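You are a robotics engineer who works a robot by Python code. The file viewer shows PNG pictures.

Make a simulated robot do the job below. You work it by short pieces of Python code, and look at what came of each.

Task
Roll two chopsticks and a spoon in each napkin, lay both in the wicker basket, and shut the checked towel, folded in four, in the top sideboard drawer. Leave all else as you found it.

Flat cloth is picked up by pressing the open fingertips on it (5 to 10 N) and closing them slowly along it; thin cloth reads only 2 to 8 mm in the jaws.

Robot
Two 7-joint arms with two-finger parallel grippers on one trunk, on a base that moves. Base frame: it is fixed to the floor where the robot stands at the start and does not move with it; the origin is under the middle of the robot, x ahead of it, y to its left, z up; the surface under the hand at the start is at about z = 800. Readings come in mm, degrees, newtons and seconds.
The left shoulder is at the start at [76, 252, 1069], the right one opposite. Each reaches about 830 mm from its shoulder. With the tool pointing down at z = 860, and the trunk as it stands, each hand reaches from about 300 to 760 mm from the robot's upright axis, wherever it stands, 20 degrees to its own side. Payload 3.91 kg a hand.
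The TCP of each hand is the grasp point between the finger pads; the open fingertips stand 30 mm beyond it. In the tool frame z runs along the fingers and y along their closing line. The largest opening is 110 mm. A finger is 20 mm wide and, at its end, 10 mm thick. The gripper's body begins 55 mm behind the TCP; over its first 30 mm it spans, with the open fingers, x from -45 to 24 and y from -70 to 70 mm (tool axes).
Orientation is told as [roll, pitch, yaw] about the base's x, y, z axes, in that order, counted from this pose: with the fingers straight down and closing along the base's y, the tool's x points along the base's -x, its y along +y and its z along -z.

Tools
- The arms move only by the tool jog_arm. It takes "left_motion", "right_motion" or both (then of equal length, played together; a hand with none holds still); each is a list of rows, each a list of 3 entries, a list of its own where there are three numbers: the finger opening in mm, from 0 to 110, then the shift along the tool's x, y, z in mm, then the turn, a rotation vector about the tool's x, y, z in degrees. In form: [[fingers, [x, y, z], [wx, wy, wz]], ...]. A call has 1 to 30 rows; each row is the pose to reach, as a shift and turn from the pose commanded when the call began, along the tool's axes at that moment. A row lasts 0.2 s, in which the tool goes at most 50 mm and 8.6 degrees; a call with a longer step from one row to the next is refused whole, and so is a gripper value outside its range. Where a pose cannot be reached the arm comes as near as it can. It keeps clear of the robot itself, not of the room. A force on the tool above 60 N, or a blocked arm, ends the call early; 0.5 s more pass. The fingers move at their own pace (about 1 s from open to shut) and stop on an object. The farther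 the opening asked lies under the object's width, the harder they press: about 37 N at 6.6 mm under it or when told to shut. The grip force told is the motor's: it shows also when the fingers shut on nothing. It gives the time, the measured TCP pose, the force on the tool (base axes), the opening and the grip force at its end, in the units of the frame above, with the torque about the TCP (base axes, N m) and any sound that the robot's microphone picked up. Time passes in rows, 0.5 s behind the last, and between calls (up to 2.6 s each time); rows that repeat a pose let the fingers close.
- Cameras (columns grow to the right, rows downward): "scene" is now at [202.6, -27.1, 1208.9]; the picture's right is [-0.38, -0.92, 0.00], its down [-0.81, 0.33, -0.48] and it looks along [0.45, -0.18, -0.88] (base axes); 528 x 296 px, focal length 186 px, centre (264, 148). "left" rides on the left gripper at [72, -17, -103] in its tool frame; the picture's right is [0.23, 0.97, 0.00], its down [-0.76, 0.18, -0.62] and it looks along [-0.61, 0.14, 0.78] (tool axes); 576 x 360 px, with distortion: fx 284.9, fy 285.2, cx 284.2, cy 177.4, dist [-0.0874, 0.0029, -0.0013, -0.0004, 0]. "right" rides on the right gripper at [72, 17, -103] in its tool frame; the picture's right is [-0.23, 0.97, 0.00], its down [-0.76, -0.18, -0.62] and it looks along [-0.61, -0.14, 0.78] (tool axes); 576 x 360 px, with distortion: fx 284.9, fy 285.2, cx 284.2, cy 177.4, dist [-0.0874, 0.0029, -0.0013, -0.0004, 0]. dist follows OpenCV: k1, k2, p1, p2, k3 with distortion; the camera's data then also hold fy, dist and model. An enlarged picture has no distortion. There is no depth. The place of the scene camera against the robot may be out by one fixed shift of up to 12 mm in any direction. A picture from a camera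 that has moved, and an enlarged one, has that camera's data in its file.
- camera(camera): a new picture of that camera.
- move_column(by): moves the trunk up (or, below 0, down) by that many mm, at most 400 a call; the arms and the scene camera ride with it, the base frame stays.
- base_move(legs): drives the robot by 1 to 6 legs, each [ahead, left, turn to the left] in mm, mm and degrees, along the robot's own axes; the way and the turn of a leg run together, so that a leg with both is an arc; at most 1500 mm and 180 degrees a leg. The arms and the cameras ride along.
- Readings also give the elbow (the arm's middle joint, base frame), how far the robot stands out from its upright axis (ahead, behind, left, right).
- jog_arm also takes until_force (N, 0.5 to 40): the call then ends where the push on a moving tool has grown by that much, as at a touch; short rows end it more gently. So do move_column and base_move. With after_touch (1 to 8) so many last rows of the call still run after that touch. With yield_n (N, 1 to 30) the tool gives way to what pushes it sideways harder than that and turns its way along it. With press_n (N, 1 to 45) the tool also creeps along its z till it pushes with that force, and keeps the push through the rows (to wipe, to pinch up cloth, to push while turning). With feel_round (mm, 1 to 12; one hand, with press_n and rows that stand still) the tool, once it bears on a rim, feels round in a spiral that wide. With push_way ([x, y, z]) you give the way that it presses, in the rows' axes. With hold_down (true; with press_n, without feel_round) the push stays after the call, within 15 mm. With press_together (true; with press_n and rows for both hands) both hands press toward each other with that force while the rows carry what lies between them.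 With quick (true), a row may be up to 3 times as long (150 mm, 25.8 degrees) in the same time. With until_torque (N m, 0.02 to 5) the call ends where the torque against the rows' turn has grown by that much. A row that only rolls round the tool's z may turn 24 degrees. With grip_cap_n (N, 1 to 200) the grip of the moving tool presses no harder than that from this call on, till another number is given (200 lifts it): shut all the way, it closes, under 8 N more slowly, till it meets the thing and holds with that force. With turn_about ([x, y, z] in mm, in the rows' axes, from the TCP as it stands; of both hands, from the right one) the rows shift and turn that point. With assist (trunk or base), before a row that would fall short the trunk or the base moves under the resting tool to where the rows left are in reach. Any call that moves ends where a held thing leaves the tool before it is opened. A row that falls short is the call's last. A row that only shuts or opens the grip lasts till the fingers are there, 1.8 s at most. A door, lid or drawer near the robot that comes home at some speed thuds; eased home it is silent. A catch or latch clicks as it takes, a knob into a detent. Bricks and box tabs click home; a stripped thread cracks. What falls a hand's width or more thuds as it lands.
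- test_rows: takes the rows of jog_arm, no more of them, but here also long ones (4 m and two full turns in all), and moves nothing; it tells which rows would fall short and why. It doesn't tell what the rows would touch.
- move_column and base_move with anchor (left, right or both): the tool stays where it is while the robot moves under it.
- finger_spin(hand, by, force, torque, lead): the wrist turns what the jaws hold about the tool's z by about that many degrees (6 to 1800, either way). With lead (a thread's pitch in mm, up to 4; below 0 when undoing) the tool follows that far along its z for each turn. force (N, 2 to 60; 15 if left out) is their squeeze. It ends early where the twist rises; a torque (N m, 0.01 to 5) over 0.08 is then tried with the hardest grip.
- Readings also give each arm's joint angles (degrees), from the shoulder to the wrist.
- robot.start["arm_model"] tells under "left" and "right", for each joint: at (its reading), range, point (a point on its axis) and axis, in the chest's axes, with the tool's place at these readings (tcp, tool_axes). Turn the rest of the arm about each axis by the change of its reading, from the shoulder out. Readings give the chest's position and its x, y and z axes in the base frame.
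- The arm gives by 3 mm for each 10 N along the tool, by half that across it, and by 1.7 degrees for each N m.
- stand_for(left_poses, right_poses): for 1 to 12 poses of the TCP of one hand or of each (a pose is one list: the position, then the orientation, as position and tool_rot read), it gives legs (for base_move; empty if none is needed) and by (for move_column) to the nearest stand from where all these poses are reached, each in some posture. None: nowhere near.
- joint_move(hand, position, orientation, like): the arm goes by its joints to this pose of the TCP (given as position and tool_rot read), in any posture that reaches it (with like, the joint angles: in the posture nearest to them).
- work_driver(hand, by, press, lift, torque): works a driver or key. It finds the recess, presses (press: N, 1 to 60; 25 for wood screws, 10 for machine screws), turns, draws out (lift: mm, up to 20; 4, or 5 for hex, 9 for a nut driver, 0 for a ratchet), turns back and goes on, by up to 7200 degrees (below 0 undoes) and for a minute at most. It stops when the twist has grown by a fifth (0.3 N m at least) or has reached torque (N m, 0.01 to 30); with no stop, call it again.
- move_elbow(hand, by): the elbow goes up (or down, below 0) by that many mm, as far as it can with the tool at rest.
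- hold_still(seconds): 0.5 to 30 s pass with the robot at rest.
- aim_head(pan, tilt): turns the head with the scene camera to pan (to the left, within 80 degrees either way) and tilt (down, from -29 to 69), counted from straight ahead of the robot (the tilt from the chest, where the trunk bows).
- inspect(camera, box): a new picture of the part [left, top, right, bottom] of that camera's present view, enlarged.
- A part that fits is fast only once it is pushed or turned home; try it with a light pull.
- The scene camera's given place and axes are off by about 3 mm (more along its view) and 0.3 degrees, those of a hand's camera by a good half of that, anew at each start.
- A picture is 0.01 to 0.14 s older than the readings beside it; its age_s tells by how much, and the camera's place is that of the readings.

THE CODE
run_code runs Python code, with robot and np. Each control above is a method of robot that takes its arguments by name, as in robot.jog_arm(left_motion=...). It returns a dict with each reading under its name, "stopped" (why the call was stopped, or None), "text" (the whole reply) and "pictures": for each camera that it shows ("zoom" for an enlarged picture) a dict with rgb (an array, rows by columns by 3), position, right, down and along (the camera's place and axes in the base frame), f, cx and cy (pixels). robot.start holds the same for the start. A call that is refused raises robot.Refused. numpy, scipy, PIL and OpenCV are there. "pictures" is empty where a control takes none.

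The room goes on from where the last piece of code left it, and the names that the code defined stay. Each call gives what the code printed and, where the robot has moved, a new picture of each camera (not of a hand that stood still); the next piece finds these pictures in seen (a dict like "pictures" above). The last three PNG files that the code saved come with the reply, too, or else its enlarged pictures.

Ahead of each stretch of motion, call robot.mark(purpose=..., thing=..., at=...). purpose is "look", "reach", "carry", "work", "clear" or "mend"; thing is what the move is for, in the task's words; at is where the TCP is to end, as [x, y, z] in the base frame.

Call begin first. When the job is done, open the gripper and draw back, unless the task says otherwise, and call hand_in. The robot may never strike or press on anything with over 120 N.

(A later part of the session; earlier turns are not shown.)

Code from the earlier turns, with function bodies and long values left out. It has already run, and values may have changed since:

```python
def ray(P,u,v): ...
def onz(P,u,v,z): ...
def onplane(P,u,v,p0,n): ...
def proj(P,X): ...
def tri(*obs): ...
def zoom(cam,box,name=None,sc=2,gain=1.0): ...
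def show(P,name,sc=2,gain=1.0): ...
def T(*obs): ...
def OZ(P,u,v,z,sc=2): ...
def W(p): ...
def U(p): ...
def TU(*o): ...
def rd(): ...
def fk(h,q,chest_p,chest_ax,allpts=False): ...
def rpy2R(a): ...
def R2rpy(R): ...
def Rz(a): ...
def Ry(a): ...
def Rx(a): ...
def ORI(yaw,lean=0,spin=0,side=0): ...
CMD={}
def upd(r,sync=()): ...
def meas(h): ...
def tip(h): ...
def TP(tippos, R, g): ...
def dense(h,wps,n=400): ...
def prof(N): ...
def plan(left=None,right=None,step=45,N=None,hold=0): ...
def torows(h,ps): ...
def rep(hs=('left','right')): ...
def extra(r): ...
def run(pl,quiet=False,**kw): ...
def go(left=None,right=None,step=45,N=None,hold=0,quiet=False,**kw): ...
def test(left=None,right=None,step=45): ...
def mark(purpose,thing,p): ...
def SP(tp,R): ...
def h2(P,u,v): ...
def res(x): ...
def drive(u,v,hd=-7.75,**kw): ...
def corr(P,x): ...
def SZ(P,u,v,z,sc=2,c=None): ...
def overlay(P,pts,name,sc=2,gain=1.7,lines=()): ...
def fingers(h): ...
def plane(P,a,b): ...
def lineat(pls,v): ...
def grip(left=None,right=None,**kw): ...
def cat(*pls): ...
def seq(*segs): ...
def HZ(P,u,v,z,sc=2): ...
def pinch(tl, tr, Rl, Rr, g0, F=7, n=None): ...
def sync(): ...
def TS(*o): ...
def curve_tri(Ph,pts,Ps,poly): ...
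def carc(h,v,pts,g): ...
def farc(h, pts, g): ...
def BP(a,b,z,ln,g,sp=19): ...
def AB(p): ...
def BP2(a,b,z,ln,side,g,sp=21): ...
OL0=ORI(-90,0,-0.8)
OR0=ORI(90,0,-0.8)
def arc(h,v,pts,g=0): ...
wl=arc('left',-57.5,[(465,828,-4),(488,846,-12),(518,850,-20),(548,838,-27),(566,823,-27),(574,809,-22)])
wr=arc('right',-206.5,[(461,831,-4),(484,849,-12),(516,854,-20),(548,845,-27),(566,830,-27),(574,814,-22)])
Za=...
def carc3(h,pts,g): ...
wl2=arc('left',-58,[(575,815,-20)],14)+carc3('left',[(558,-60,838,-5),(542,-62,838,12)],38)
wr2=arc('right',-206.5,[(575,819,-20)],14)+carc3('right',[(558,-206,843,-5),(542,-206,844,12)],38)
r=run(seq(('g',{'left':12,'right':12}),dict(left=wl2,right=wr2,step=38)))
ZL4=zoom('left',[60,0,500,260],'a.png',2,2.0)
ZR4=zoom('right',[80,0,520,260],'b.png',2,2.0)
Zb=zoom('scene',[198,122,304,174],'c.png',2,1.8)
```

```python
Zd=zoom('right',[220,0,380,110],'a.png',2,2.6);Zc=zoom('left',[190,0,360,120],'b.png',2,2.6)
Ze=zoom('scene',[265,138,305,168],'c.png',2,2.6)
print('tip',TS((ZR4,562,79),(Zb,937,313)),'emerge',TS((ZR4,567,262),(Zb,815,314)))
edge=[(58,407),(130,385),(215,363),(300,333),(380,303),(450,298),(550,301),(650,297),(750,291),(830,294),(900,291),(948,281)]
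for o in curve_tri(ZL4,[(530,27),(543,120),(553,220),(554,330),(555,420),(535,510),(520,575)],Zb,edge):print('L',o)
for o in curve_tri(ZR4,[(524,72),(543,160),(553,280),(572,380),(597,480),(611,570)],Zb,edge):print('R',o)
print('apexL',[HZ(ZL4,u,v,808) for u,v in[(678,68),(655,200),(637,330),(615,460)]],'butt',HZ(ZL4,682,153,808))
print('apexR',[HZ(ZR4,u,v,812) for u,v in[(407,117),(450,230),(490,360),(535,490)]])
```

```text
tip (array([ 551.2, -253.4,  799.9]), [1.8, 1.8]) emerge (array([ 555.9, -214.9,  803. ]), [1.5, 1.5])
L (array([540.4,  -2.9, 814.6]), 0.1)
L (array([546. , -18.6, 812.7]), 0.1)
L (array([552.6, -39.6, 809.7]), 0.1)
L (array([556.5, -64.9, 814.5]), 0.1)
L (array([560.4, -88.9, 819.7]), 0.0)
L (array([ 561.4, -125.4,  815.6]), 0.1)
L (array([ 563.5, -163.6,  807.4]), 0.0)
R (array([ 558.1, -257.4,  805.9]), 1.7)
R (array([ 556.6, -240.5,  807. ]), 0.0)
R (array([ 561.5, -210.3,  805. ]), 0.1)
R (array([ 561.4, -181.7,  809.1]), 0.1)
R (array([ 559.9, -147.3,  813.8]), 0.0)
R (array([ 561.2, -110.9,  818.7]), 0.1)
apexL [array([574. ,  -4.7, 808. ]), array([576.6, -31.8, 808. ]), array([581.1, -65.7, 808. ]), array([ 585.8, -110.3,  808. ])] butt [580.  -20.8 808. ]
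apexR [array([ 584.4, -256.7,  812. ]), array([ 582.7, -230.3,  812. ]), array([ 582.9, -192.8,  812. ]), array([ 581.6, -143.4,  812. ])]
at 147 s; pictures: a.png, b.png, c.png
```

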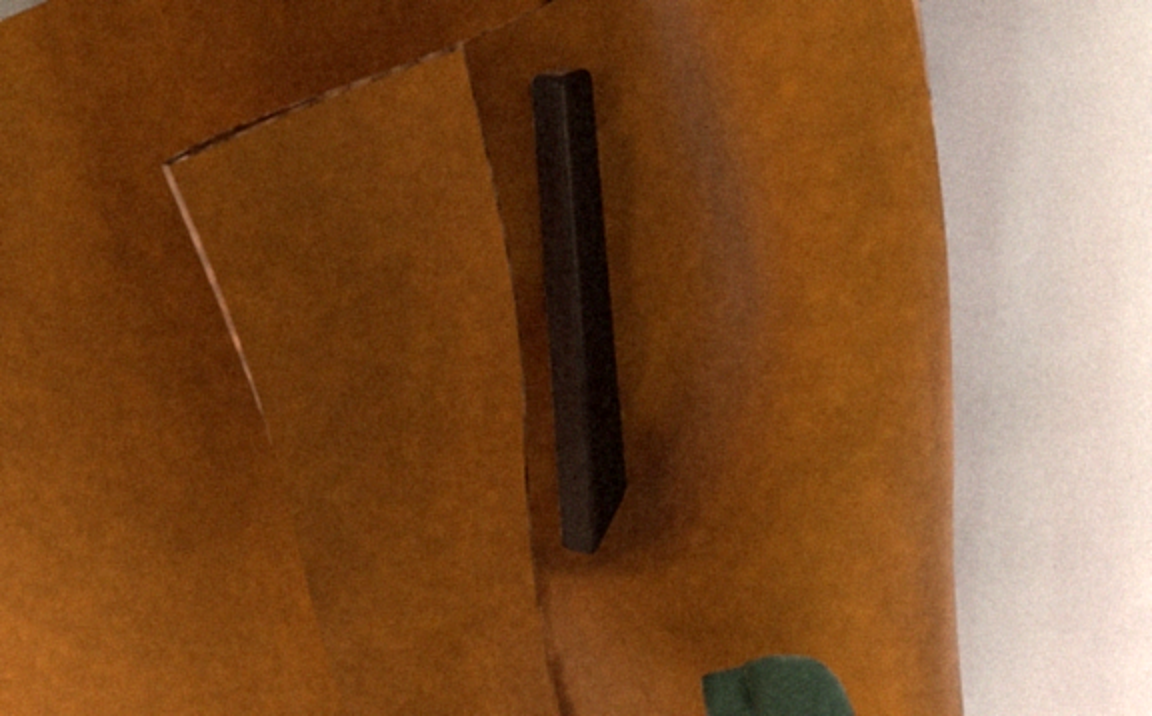

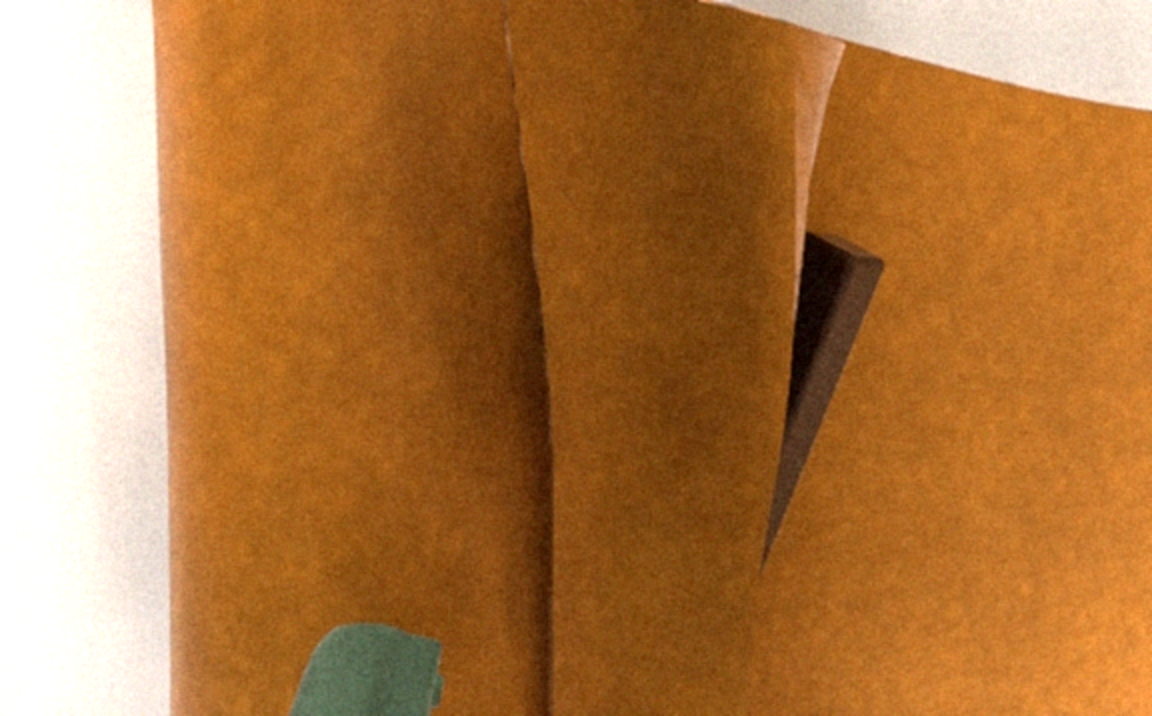

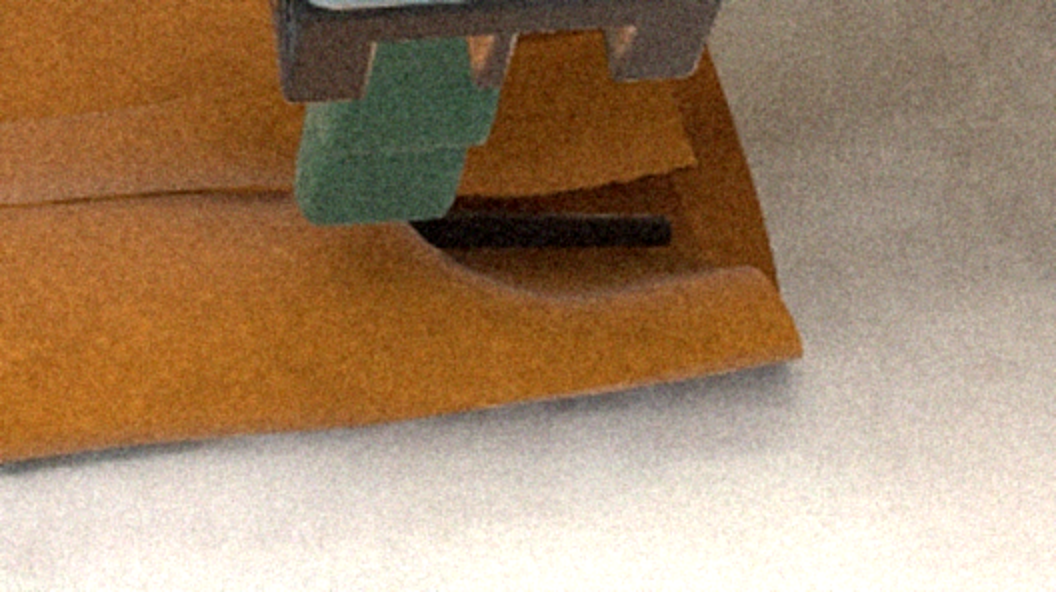

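```python
hl=[HZ(ZL4,u,v,801) for u,v in[(1014,108),(940,260),(890,380),(850,470),(818,530)]];hr=[HZ(ZR4,u,v,806) for u,v in[(103,151),(170,260),(215,330),(260,420),(308,512)]]
print(hl,hr)
ul=np.interp(-57,[p[1] for p in hl[::-1]],[p[0] for p in hl[::-1]])-25.5;ur=np.interp(-207,[p[1] for p in hr],[p[0] for p in hr])-25.5;print(ul,ur)
wl=[TP([625,-58,835],OL0,35),TP([ul,-57,806],OL0,35)];wr=[TP([625,-205,842],OR0,35),TP([ur,-204,812],OR0,35)]
r=test(wl,wr)
if 'short' not in r['text']:
    mark('reach','orange napkin',wr[-1][0]);r=go(wl,wr,step=34)
    ZL4=zoom('left',[60,0,500,260]);ZR4=zoom('right',[80,0,520,260])
    overlay(ZL4,fingers('left'),'a.png');overlay(ZR4,fingers('right'),'b.png')
```

```text
[array([667.1,   2.6, 801. ]), array([669.6, -37. , 801. ]), array([675.4, -77.1, 801. ]), array([ 679.8, -115.1,  801. ]), array([ 680.8, -145.3,  801. ])] [array([ 673.9, -265.9,  806. ]), array([ 673.1, -235.4,  806. ]), array([ 671.6, -212.2,  806. ]), array([ 674.6, -177.7,  806. ]), array([ 677.5, -134.4,  806. ])]
646.9927680798005 646.5521739130435
3 rows: every row is in reach
  >> left joints allow a turn about the tool's z of: [130.0, -210.0] | right joints allow a turn about the tool's z of: [210.0, -130.0]
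left: tip [646.9 -56.2 804.2] dcmd [ 0.   0.7 -1.8] F [ 0.4 -0.1  0.1] w 34.7 g 0.0 elbow [ 430.1  161.6 1041.9] q [117.3, 11.4, -90.2, 62.6, 86.5, -87.3, -40.3]
right: tip [ 646.4 -204.5  810.9] dcmd [ 0.  -0.5 -1.1] F [0.2 0.  0.6] w 35.3 g 0.0 elbow [ 434.5 -427.2 1047. ] q [118.1, 13.5, -90.4, 64.8, 87.4, -87.4, -37.3]
t 148.7 stopped None chest [66.8, -140.2, 1079.3]
at 149 s; pictures: scene, right, left, a.png, b.png
```

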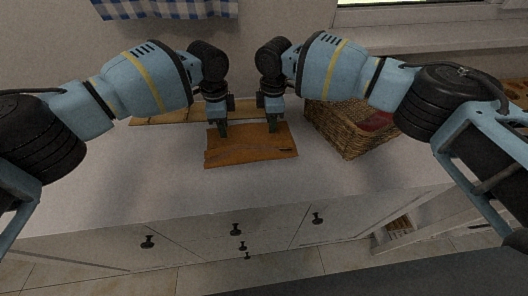

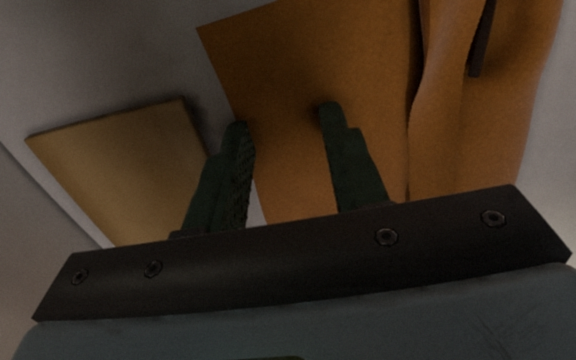

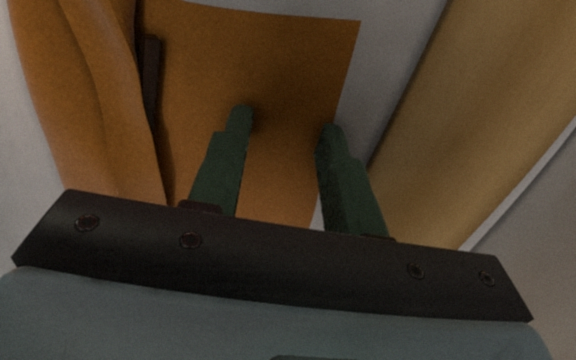

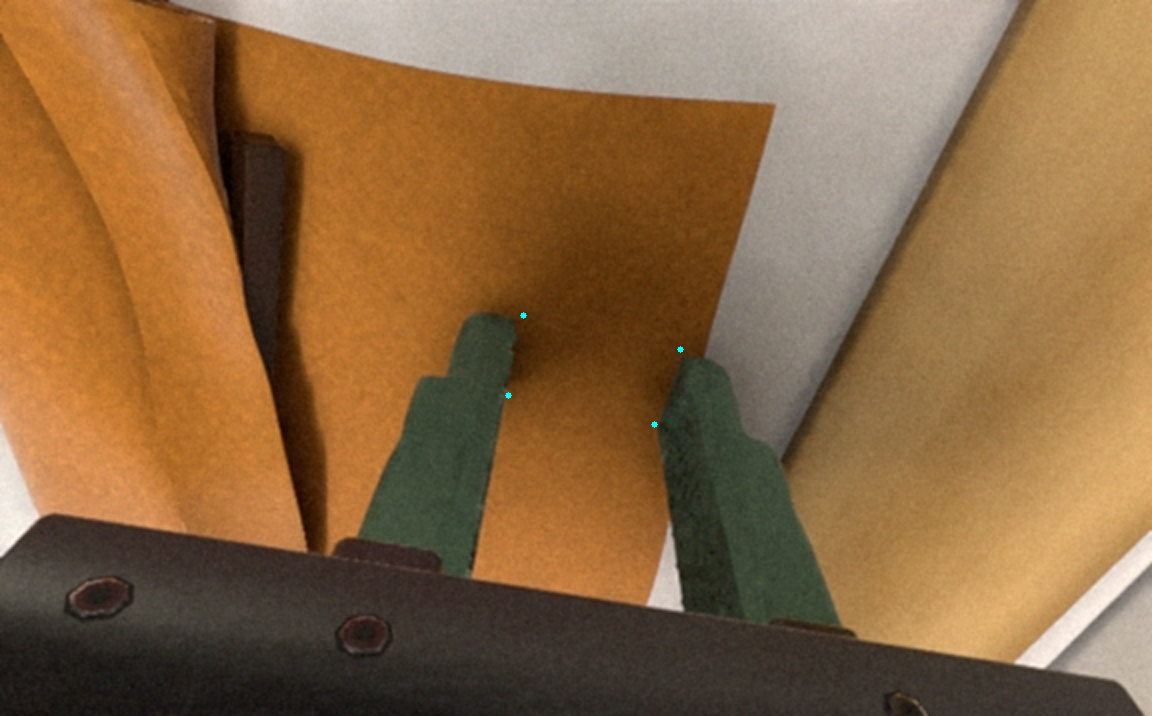

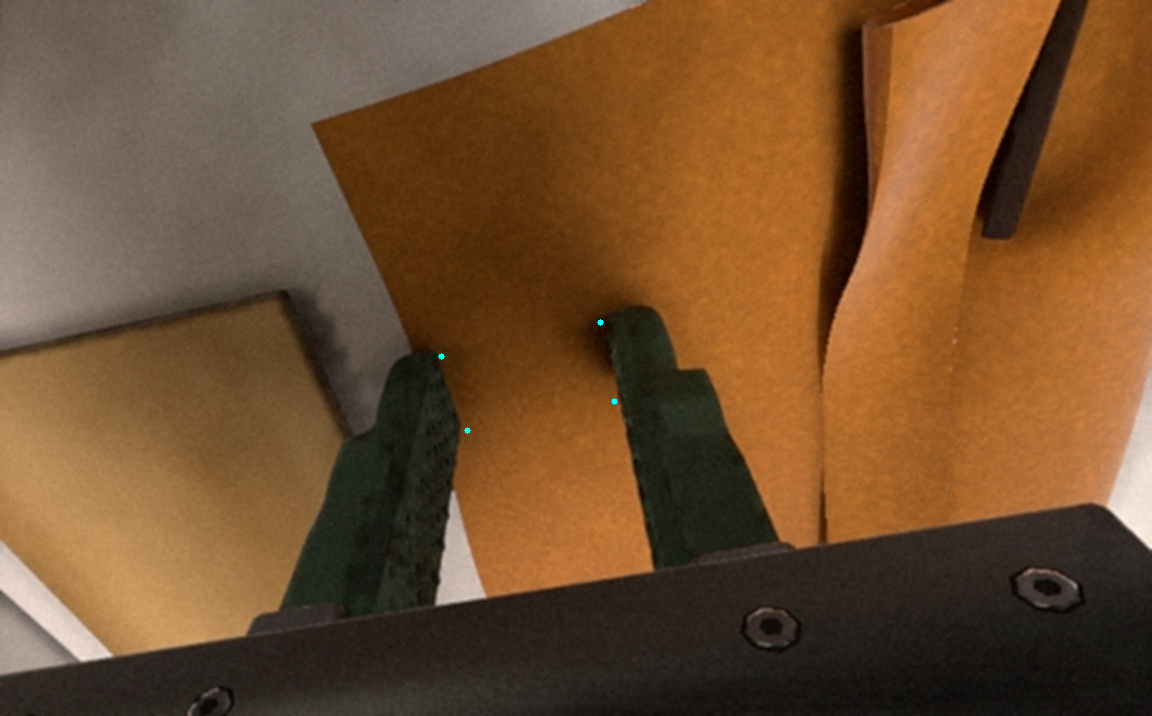

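```python
print(HZ(ZL4,708,350,801),HZ(ZR4,410,345,807))
mark('work','orange napkin',TP([645,-204,807],OR0,0)[0])
r=pinch([646,-57,802],[645,-204,808],OL0,OR0,35)
ZL4=zoom('left',[60,0,500,260],'a.png',2,2.0);ZR4=zoom('right',[80,0,520,260],'b.png',2,2.0)
Zb=zoom('scene',[198,118,304,170],'c.png',2,1.8)
```

```text
[671.4 -46.9 801. ] [ 670.7 -217.2  807. ]
  >> left joints allow a turn about the tool's z of: [130.0, -210.0] | right joints allow a turn about the tool's z of: [210.0, -130.0]
left: tip [645.3 -56.7 800.7] dcmd [0. 0. 0.] F [0.6 0.1 7.1] w 2.0 g 11.9 elbow [ 430.2  161.7 1039. ] q [116.6, 11.4, -89.7, 62.6, 85.9, -87.3, -40.2]
right: tip [ 644.4 -203.9  807.9] dcmd [0. 0. 0.] F [ 0.5 -0.3  7.8] w 2.2 g 10.4 elbow [ 433.8 -428.3 1043.9] q [117.5, 13.8, -90.0, 65.5, 86.8, -87.2, -36.9]
t 156.8 stopped None chest [65.7, -139.9, 1079.3]
at 157 s; pictures: scene, right, left, a.png, b.png, c.png
```

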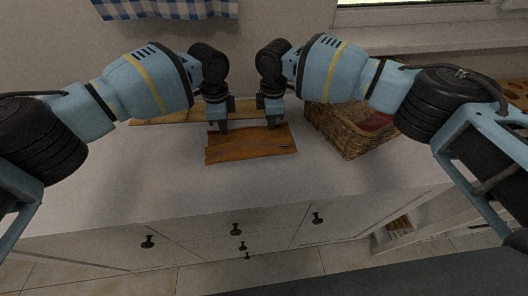

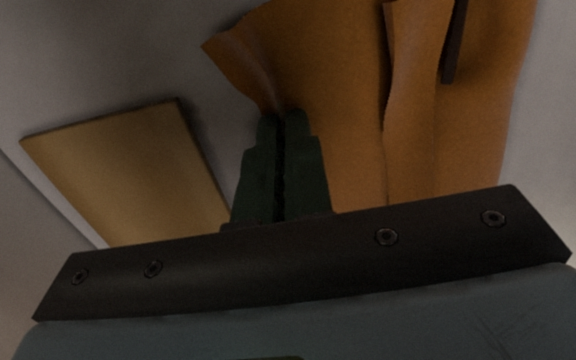

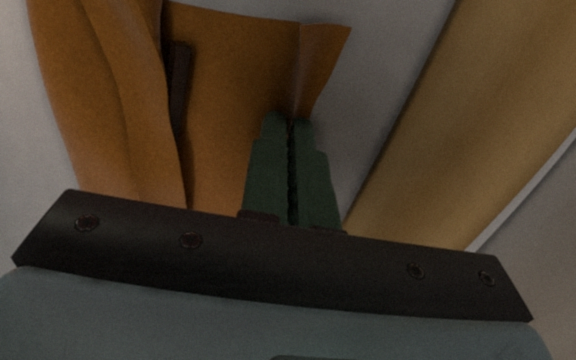

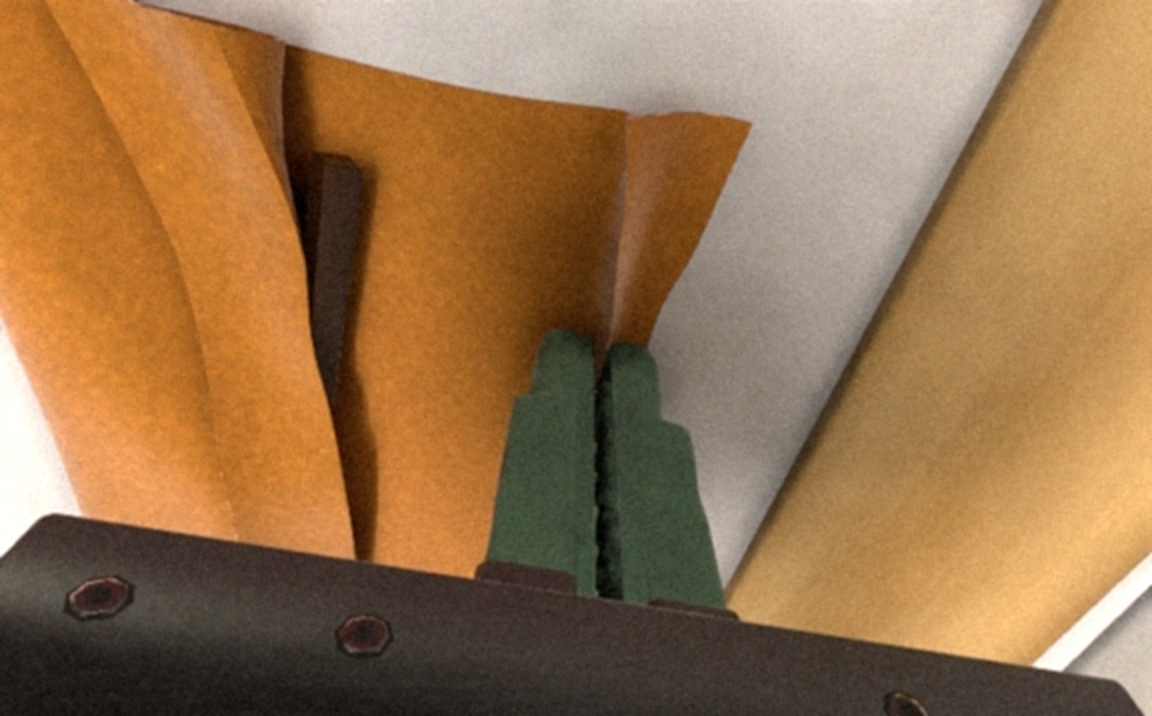

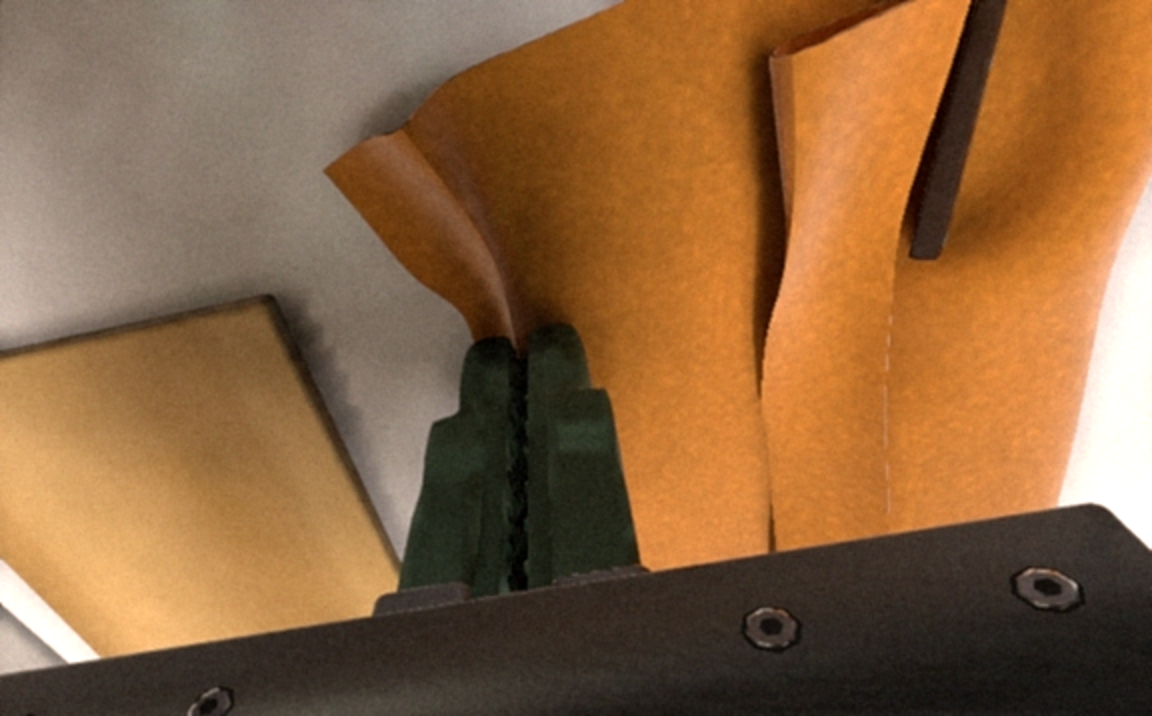

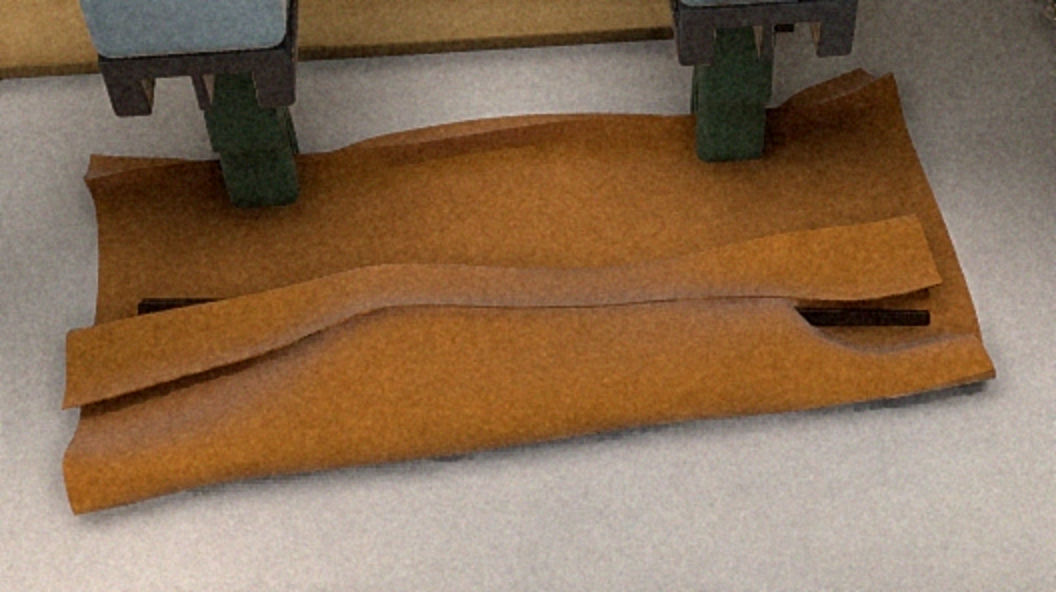

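```python
Zb['hd']=-7
print('fold line',[SZ(Zb,u,v,805) for u,v in[(75,513),(250,477),(500,448),(780,411),(996,377)]])
for h in('left','right'): CMD[h][0]=CMD[h][0]-[0,0,2.8]
wl=arc('left',-57,[(640,826,4),(617,846,12),(585,852,21),(552,843,30),(528,828,32),(515,814,26)])
wr=arc('right',-204,[(638,834,4),(614,855,12),(582,861,21),(550,852,30),(527,836,32),(514,820,26)])
r=test(wl,wr,step=24)
if 'short' not in r['text']:
    mark('work','orange napkin',wr[-1][0]);r=go(wl,wr,step=22)
    ZL4=zoom('left',[60,0,500,260],'a.png',2,2.0);ZR4=zoom('right',[80,0,520,260],'b.png',2,2.0)
    Zb=zoom('scene',[198,128,304,180],'c.png',2,1.8)
```

```text
fold line [array([523.9,  -5.3, 805. ]), array([529.7, -52.5, 805. ]), array([ 530.8, -121.9,  805. ]), array([ 533.6, -201.9,  805. ]), array([ 537.7, -265.8,  805. ])]
12 rows: every row is in reach
  >> left joints allow a turn about the tool's z of: [200.0, -190.0] | right joints allow a turn about the tool's z of: [190.0, -200.0]
left: tip [515.6 -57.  813.6] dcmd [ 0.6 -0.1 -0.4] F [1.3 0.3 1.8] w 2.0 g 11.8 elbow [ 408.2  249.4 1046.1] q [118.6, 27.0, -97.1, 120.4, 57.2, -86.2, 5.1]
right: tip [ 514.5 -203.9  820.1] dcmd [0.6 0.2 0.1] F [ 0.3 -0.4 -0.3] w 2.2 g 9.9 elbow [ 413.4 -508.9 1053.9] q [120.0, 28.0, -97.3, 121.6, 58.5, -86.9, 7.6]
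t 159.9 stopped None chest [66.7, -140.0, 1078.6]
at 160 s; pictures: scene, right, left, a.png, b.png, c.png
```

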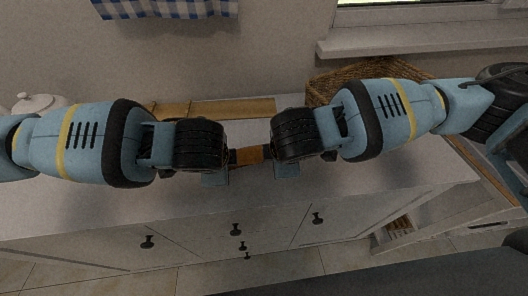

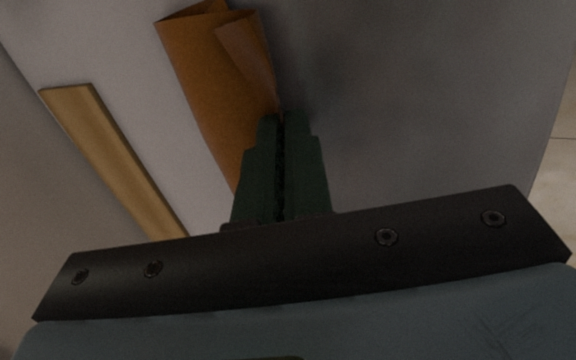

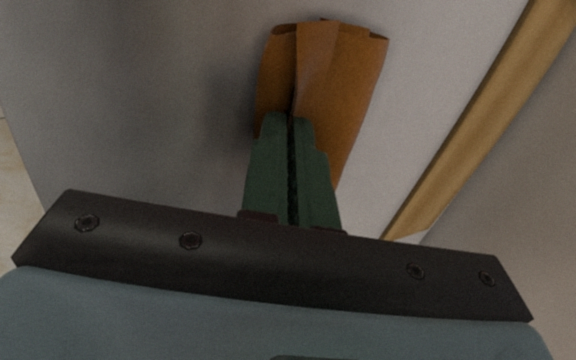

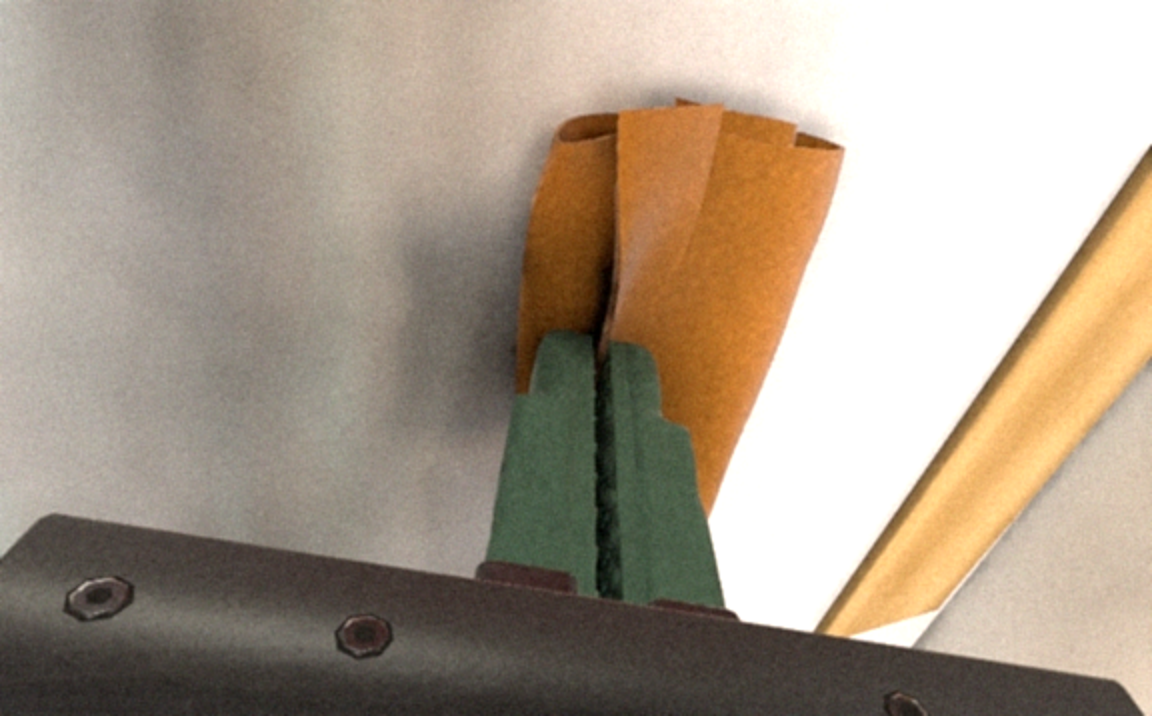

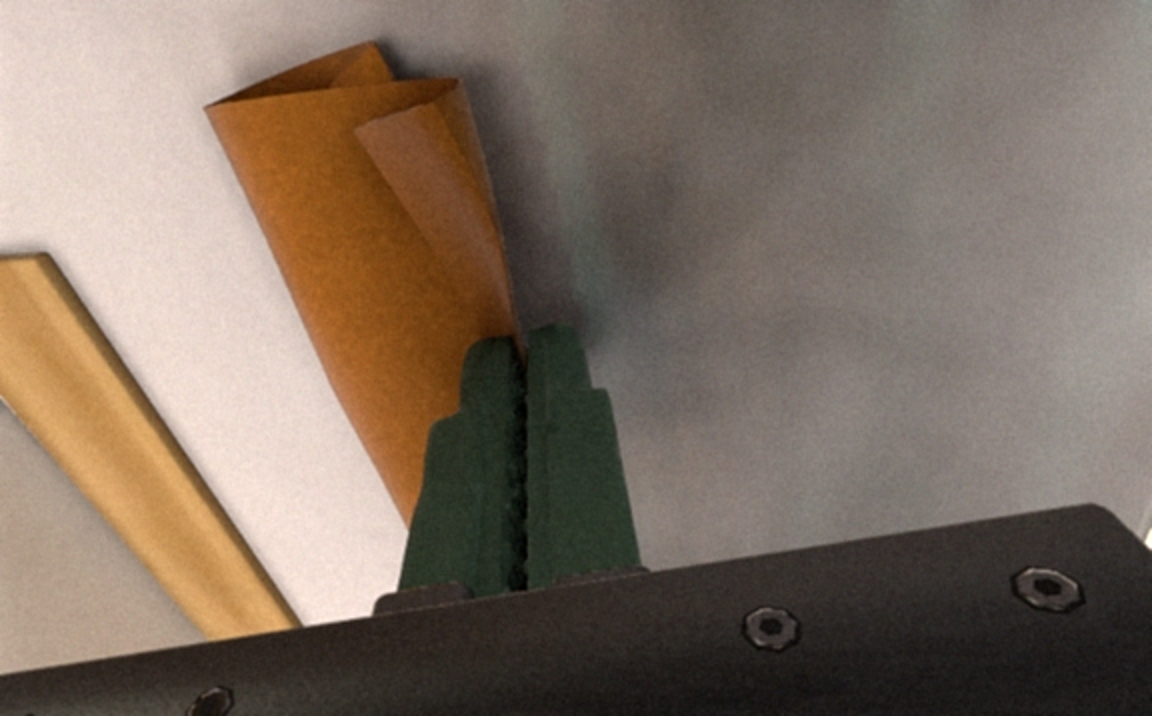

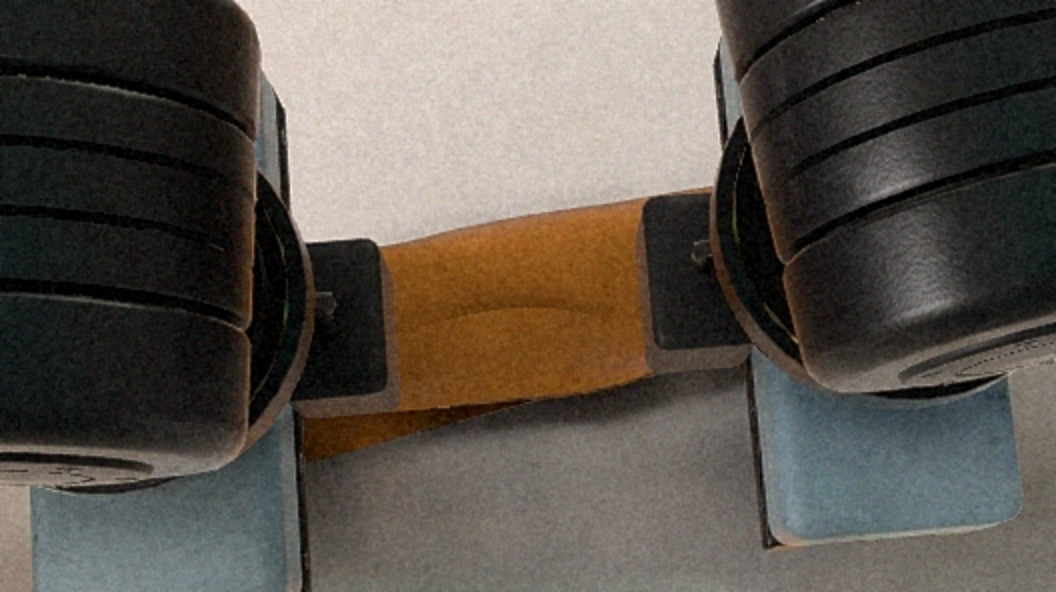

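```python
Zb['hd']=-7
print('L near',[HZ(ZL4,u,v,806) for u,v in[(560,125),(528,230),(516,380)]],'L far',[HZ(ZL4,u,v,808) for u,v in[(843,148),(790,320),(712,505)]],'apex',HZ(ZL4,619,113,818),'hem',HZ(ZL4,722,105,822),'inner',HZ(ZL4,677,98,814),HZ(ZL4,797,124,810))
print('R near',HZ(ZR4,373,42,810),'far',[HZ(ZR4,u,v,813) for u,v in[(205,107),(330,385),(408,525)]],'apex',HZ(ZR4,458,80,818))
print('mid far',[SZ(Zb,u,v,815) for u,v in[(385,248),(520,216),(700,188)]],'near',[SZ(Zb,u,v,805) for u,v in[(305,460),(420,430),(520,402)]],'apex',[SZ(Zb,u,v,816) for u,v in[(400,410),(520,401),(640,377)]])
Zc=zoom('left',[240,0,410,110],'a.png',2,2.4);Zd=zoom('right',[140,0,300,110],'b.png',2,2.4)
```

```text
L near [array([500.8,  -9.9, 806. ]), array([498. , -28.8, 806. ]), array([501.1, -62.7, 806. ])] L far [array([567.9,  -5.9, 808. ]), array([574.6, -47. , 808. ]), array([ 576.1, -111.9,  808. ])] apex [505.1  -4.3 818. ] hem [522.  -0. 822.] inner [518.2  -1.3 814. ] [550.7  -2.7 810. ]
R near [ 534.6 -271.   810. ] far [array([ 582.7, -268.1,  813. ]), array([ 586. , -195.8,  813. ]), array([ 581.5, -141. ,  813. ])] apex [ 513.4 -262.8  818. ]
mid far [array([562.6, -92.3, 815. ]), array([ 569.3, -131.2,  815. ]), array([ 573.2, -184.2,  815. ])] near [array([501.6, -67.5, 805. ]), array([507.1, -98.4, 805. ]), array([ 512.7, -126. ,  805. ])] apex [array([507. , -94.2, 816. ]), array([ 505.9, -126. ,  816. ]), array([ 509.4, -158.6,  816. ])]
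at 160 s; pictures: a.png, b.png
```

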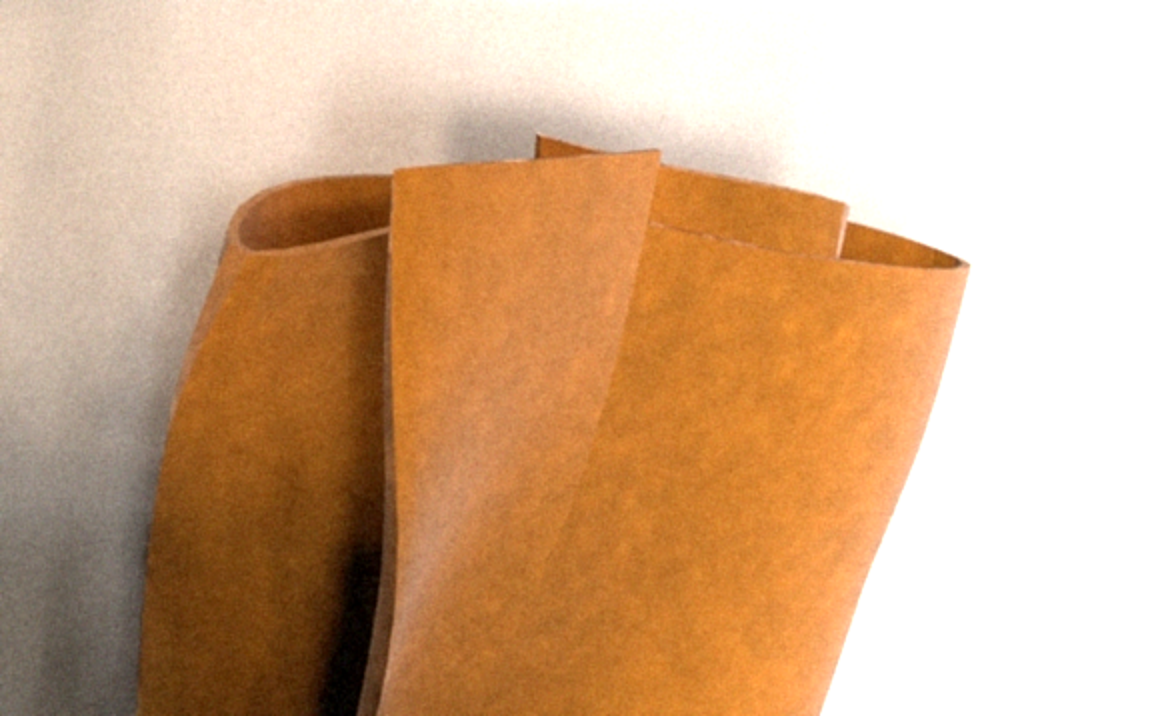

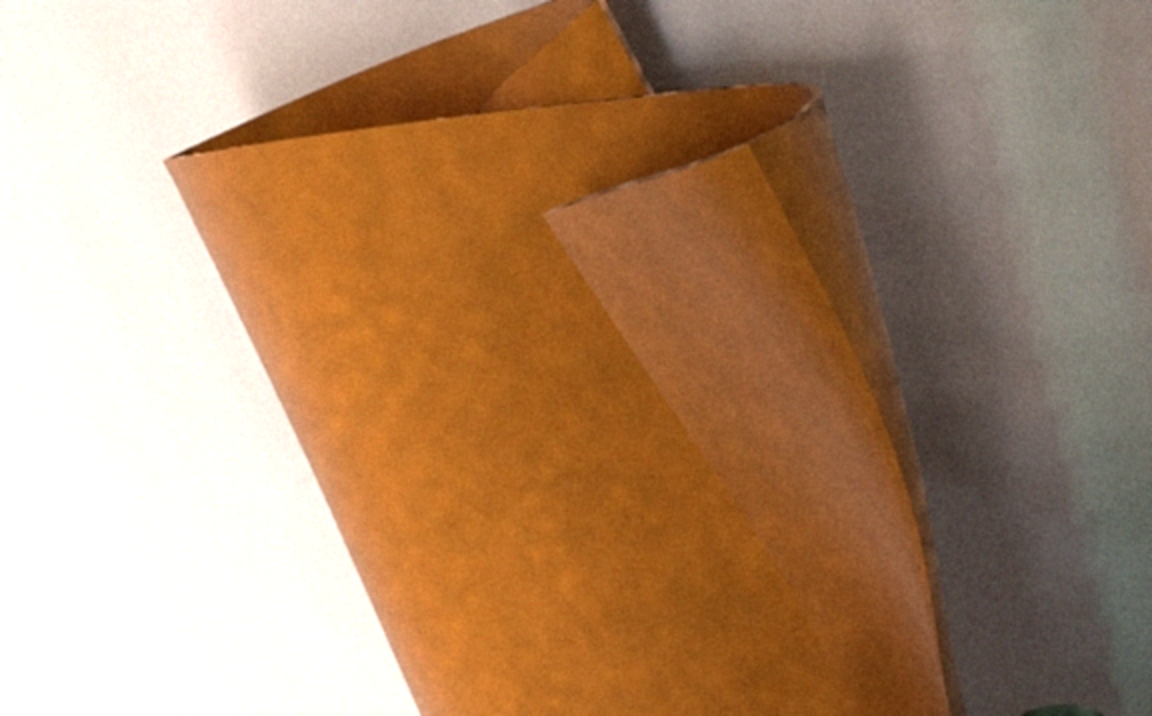

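```python
sync()
wl=[TP([u,v,z],ORI(-90,ln,-3),0) for u,v,z,ln in[(512,-58,829,26),(496,-59,829,26),(485,-60,817,24),(486,-60,807.5,22),(493,-59.5,807,20)]]
wr=[TP([u,v,z],ORI(90,ln,-3),0) for u,v,z,ln in[(512,-204,824,26),(508,-203,822,26),(506,-203,817,24),(507,-203,813.5,22),(510,-203,813,20)]]
mark('work','orange napkin',wl[-1][0]);r=go(wl,wr,step=16)
ZL4=zoom('left',[60,0,500,260],'a.png',2,2.0);ZR4=zoom('right',[80,0,520,260],'b.png',2,2.0)
Zb=zoom('scene',[198,128,304,180],'c.png',2,1.8)
```

```text
>> left joints allow a turn about the tool's z of: [190.0, -190.0] | right joints allow a turn about the tool's z of: [180.0, -190.0]
left: tip [491.9 -59.7 810.2] dcmd [-1.1 -0.3  3.2] F [-0.8 -0.   8.7] w 2.0 g 11.7 elbow [ 406.9  251.  1042.8] q [117.7, 27.3, -95.2, 121.0, 63.1, -86.5, 2.4]
right: tip [ 509.4 -203.1  813.2] dcmd [-0.5 -0.1  0.2] F [ 0.  -0.3 -0.1] w 2.2 g 9.5 elbow [ 414.  -505.7 1049.1] q [118.9, 27.5, -95.5, 118.2, 64.6, -87.0, 6.0]
t 161.5 stopped None chest [66.5, -140.0, 1078.7]
at 162 s; pictures: scene, right, left, a.png, b.png, c.png
```

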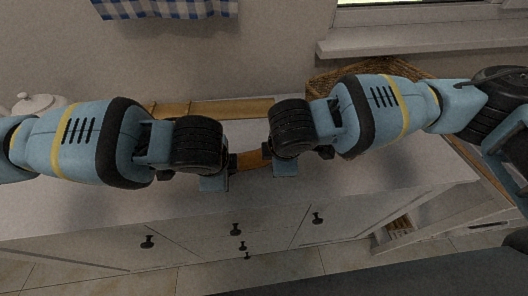

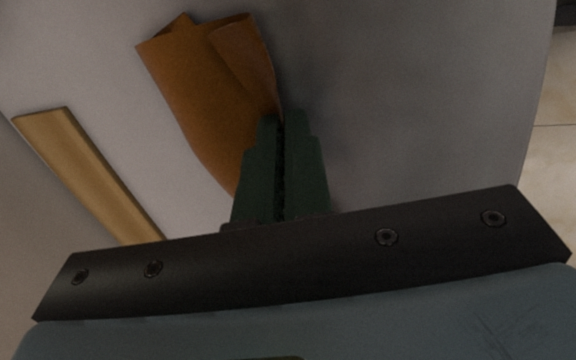

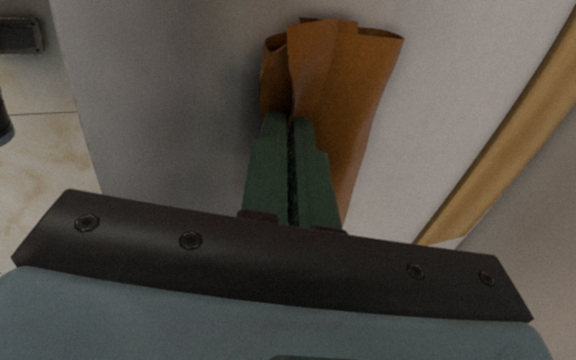

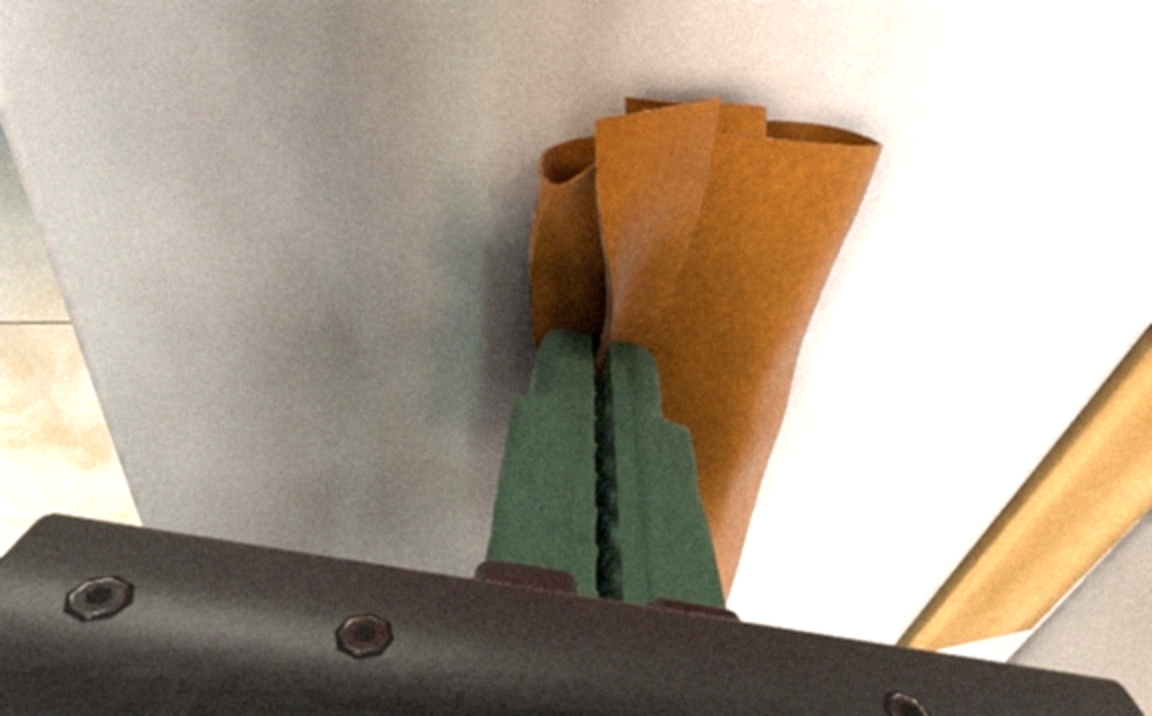

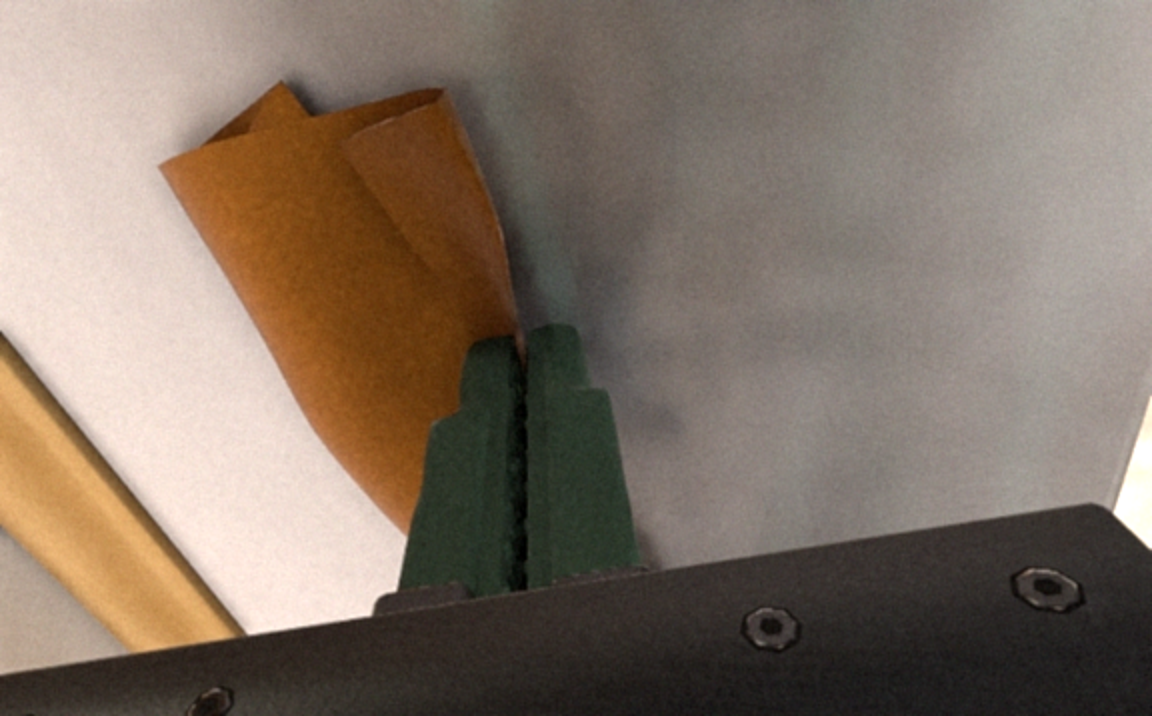

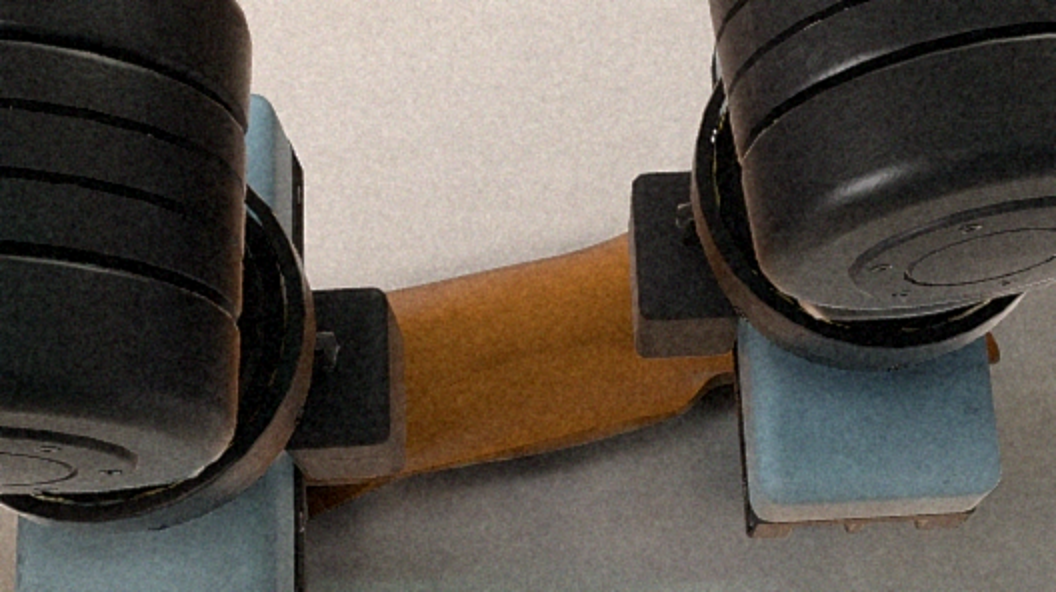

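```python
def farc(h,pts,g,sp=-8):
    y=-90 if h=='left' else 90
    return [TP([u-g/2*np.cos(np.radians(ln)),v,z-g/2*np.sin(np.radians(ln))],ORI(y,ln,sp),g) for u,v,z,ln in pts]
wl=[TP([492,-60,813],ORI(-90,20,-3),0)];wr=[TP([509,-203,814],ORI(90,20,-3),0)]
wl2=[TP([491,-60,818],ORI(-90,20,-3),14)]+farc('left',[(505,-58,842,5),(528,-56,848,-18)],38)
wr2=[TP([508,-203,819],ORI(90,20,-3),14)]+farc('right',[(524,-203,846,5),(550,-203,853,-18)],38)
mark('clear','orange napkin',wr2[-1][0])
r=run(seq(dict(left=wl,right=wr,N=1),('g',{'left':12,'right':12}),dict(left=wl2,right=wr2,step=38)))
ZL4=zoom('left',[60,0,500,260],'a.png',2,2.0);ZR4=zoom('right',[80,0,520,260],'b.png',2,2.0)
Zb=zoom('scene',[198,133,304,185],'c.png',2,1.8);Zb['hd']=-7
```

```text
>> left joints allow a turn about the tool's z of: [140.0, -230.0] | right joints allow a turn about the tool's z of: [220.0, -150.0]
left: tip [509.3 -55.7 853.9] dcmd [-0.5  0.4 -0. ] F [-0.  -0.5 -0.8] w 38.1 g 0.0 elbow [ 423.6  203.  1054.9] q [119.1, 18.6, -87.1, 84.8, 103.0, -101.2, -30.3]
right: tip [ 531.4 -203.3  858.5] dcmd [-0.4 -0.4 -0.4] F [ 0.2 -0.4  0.2] w 38.1 g 0.1 elbow [ 427.  -467.6 1049. ] q [117.7, 20.5, -83.9, 81.6, 103.0, -100.2, -18.7]
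t 165.0 stopped None chest [66.5, -140.2, 1079.3]
at 165 s; pictures: scene, right, left, a.png, b.png, c.png
```

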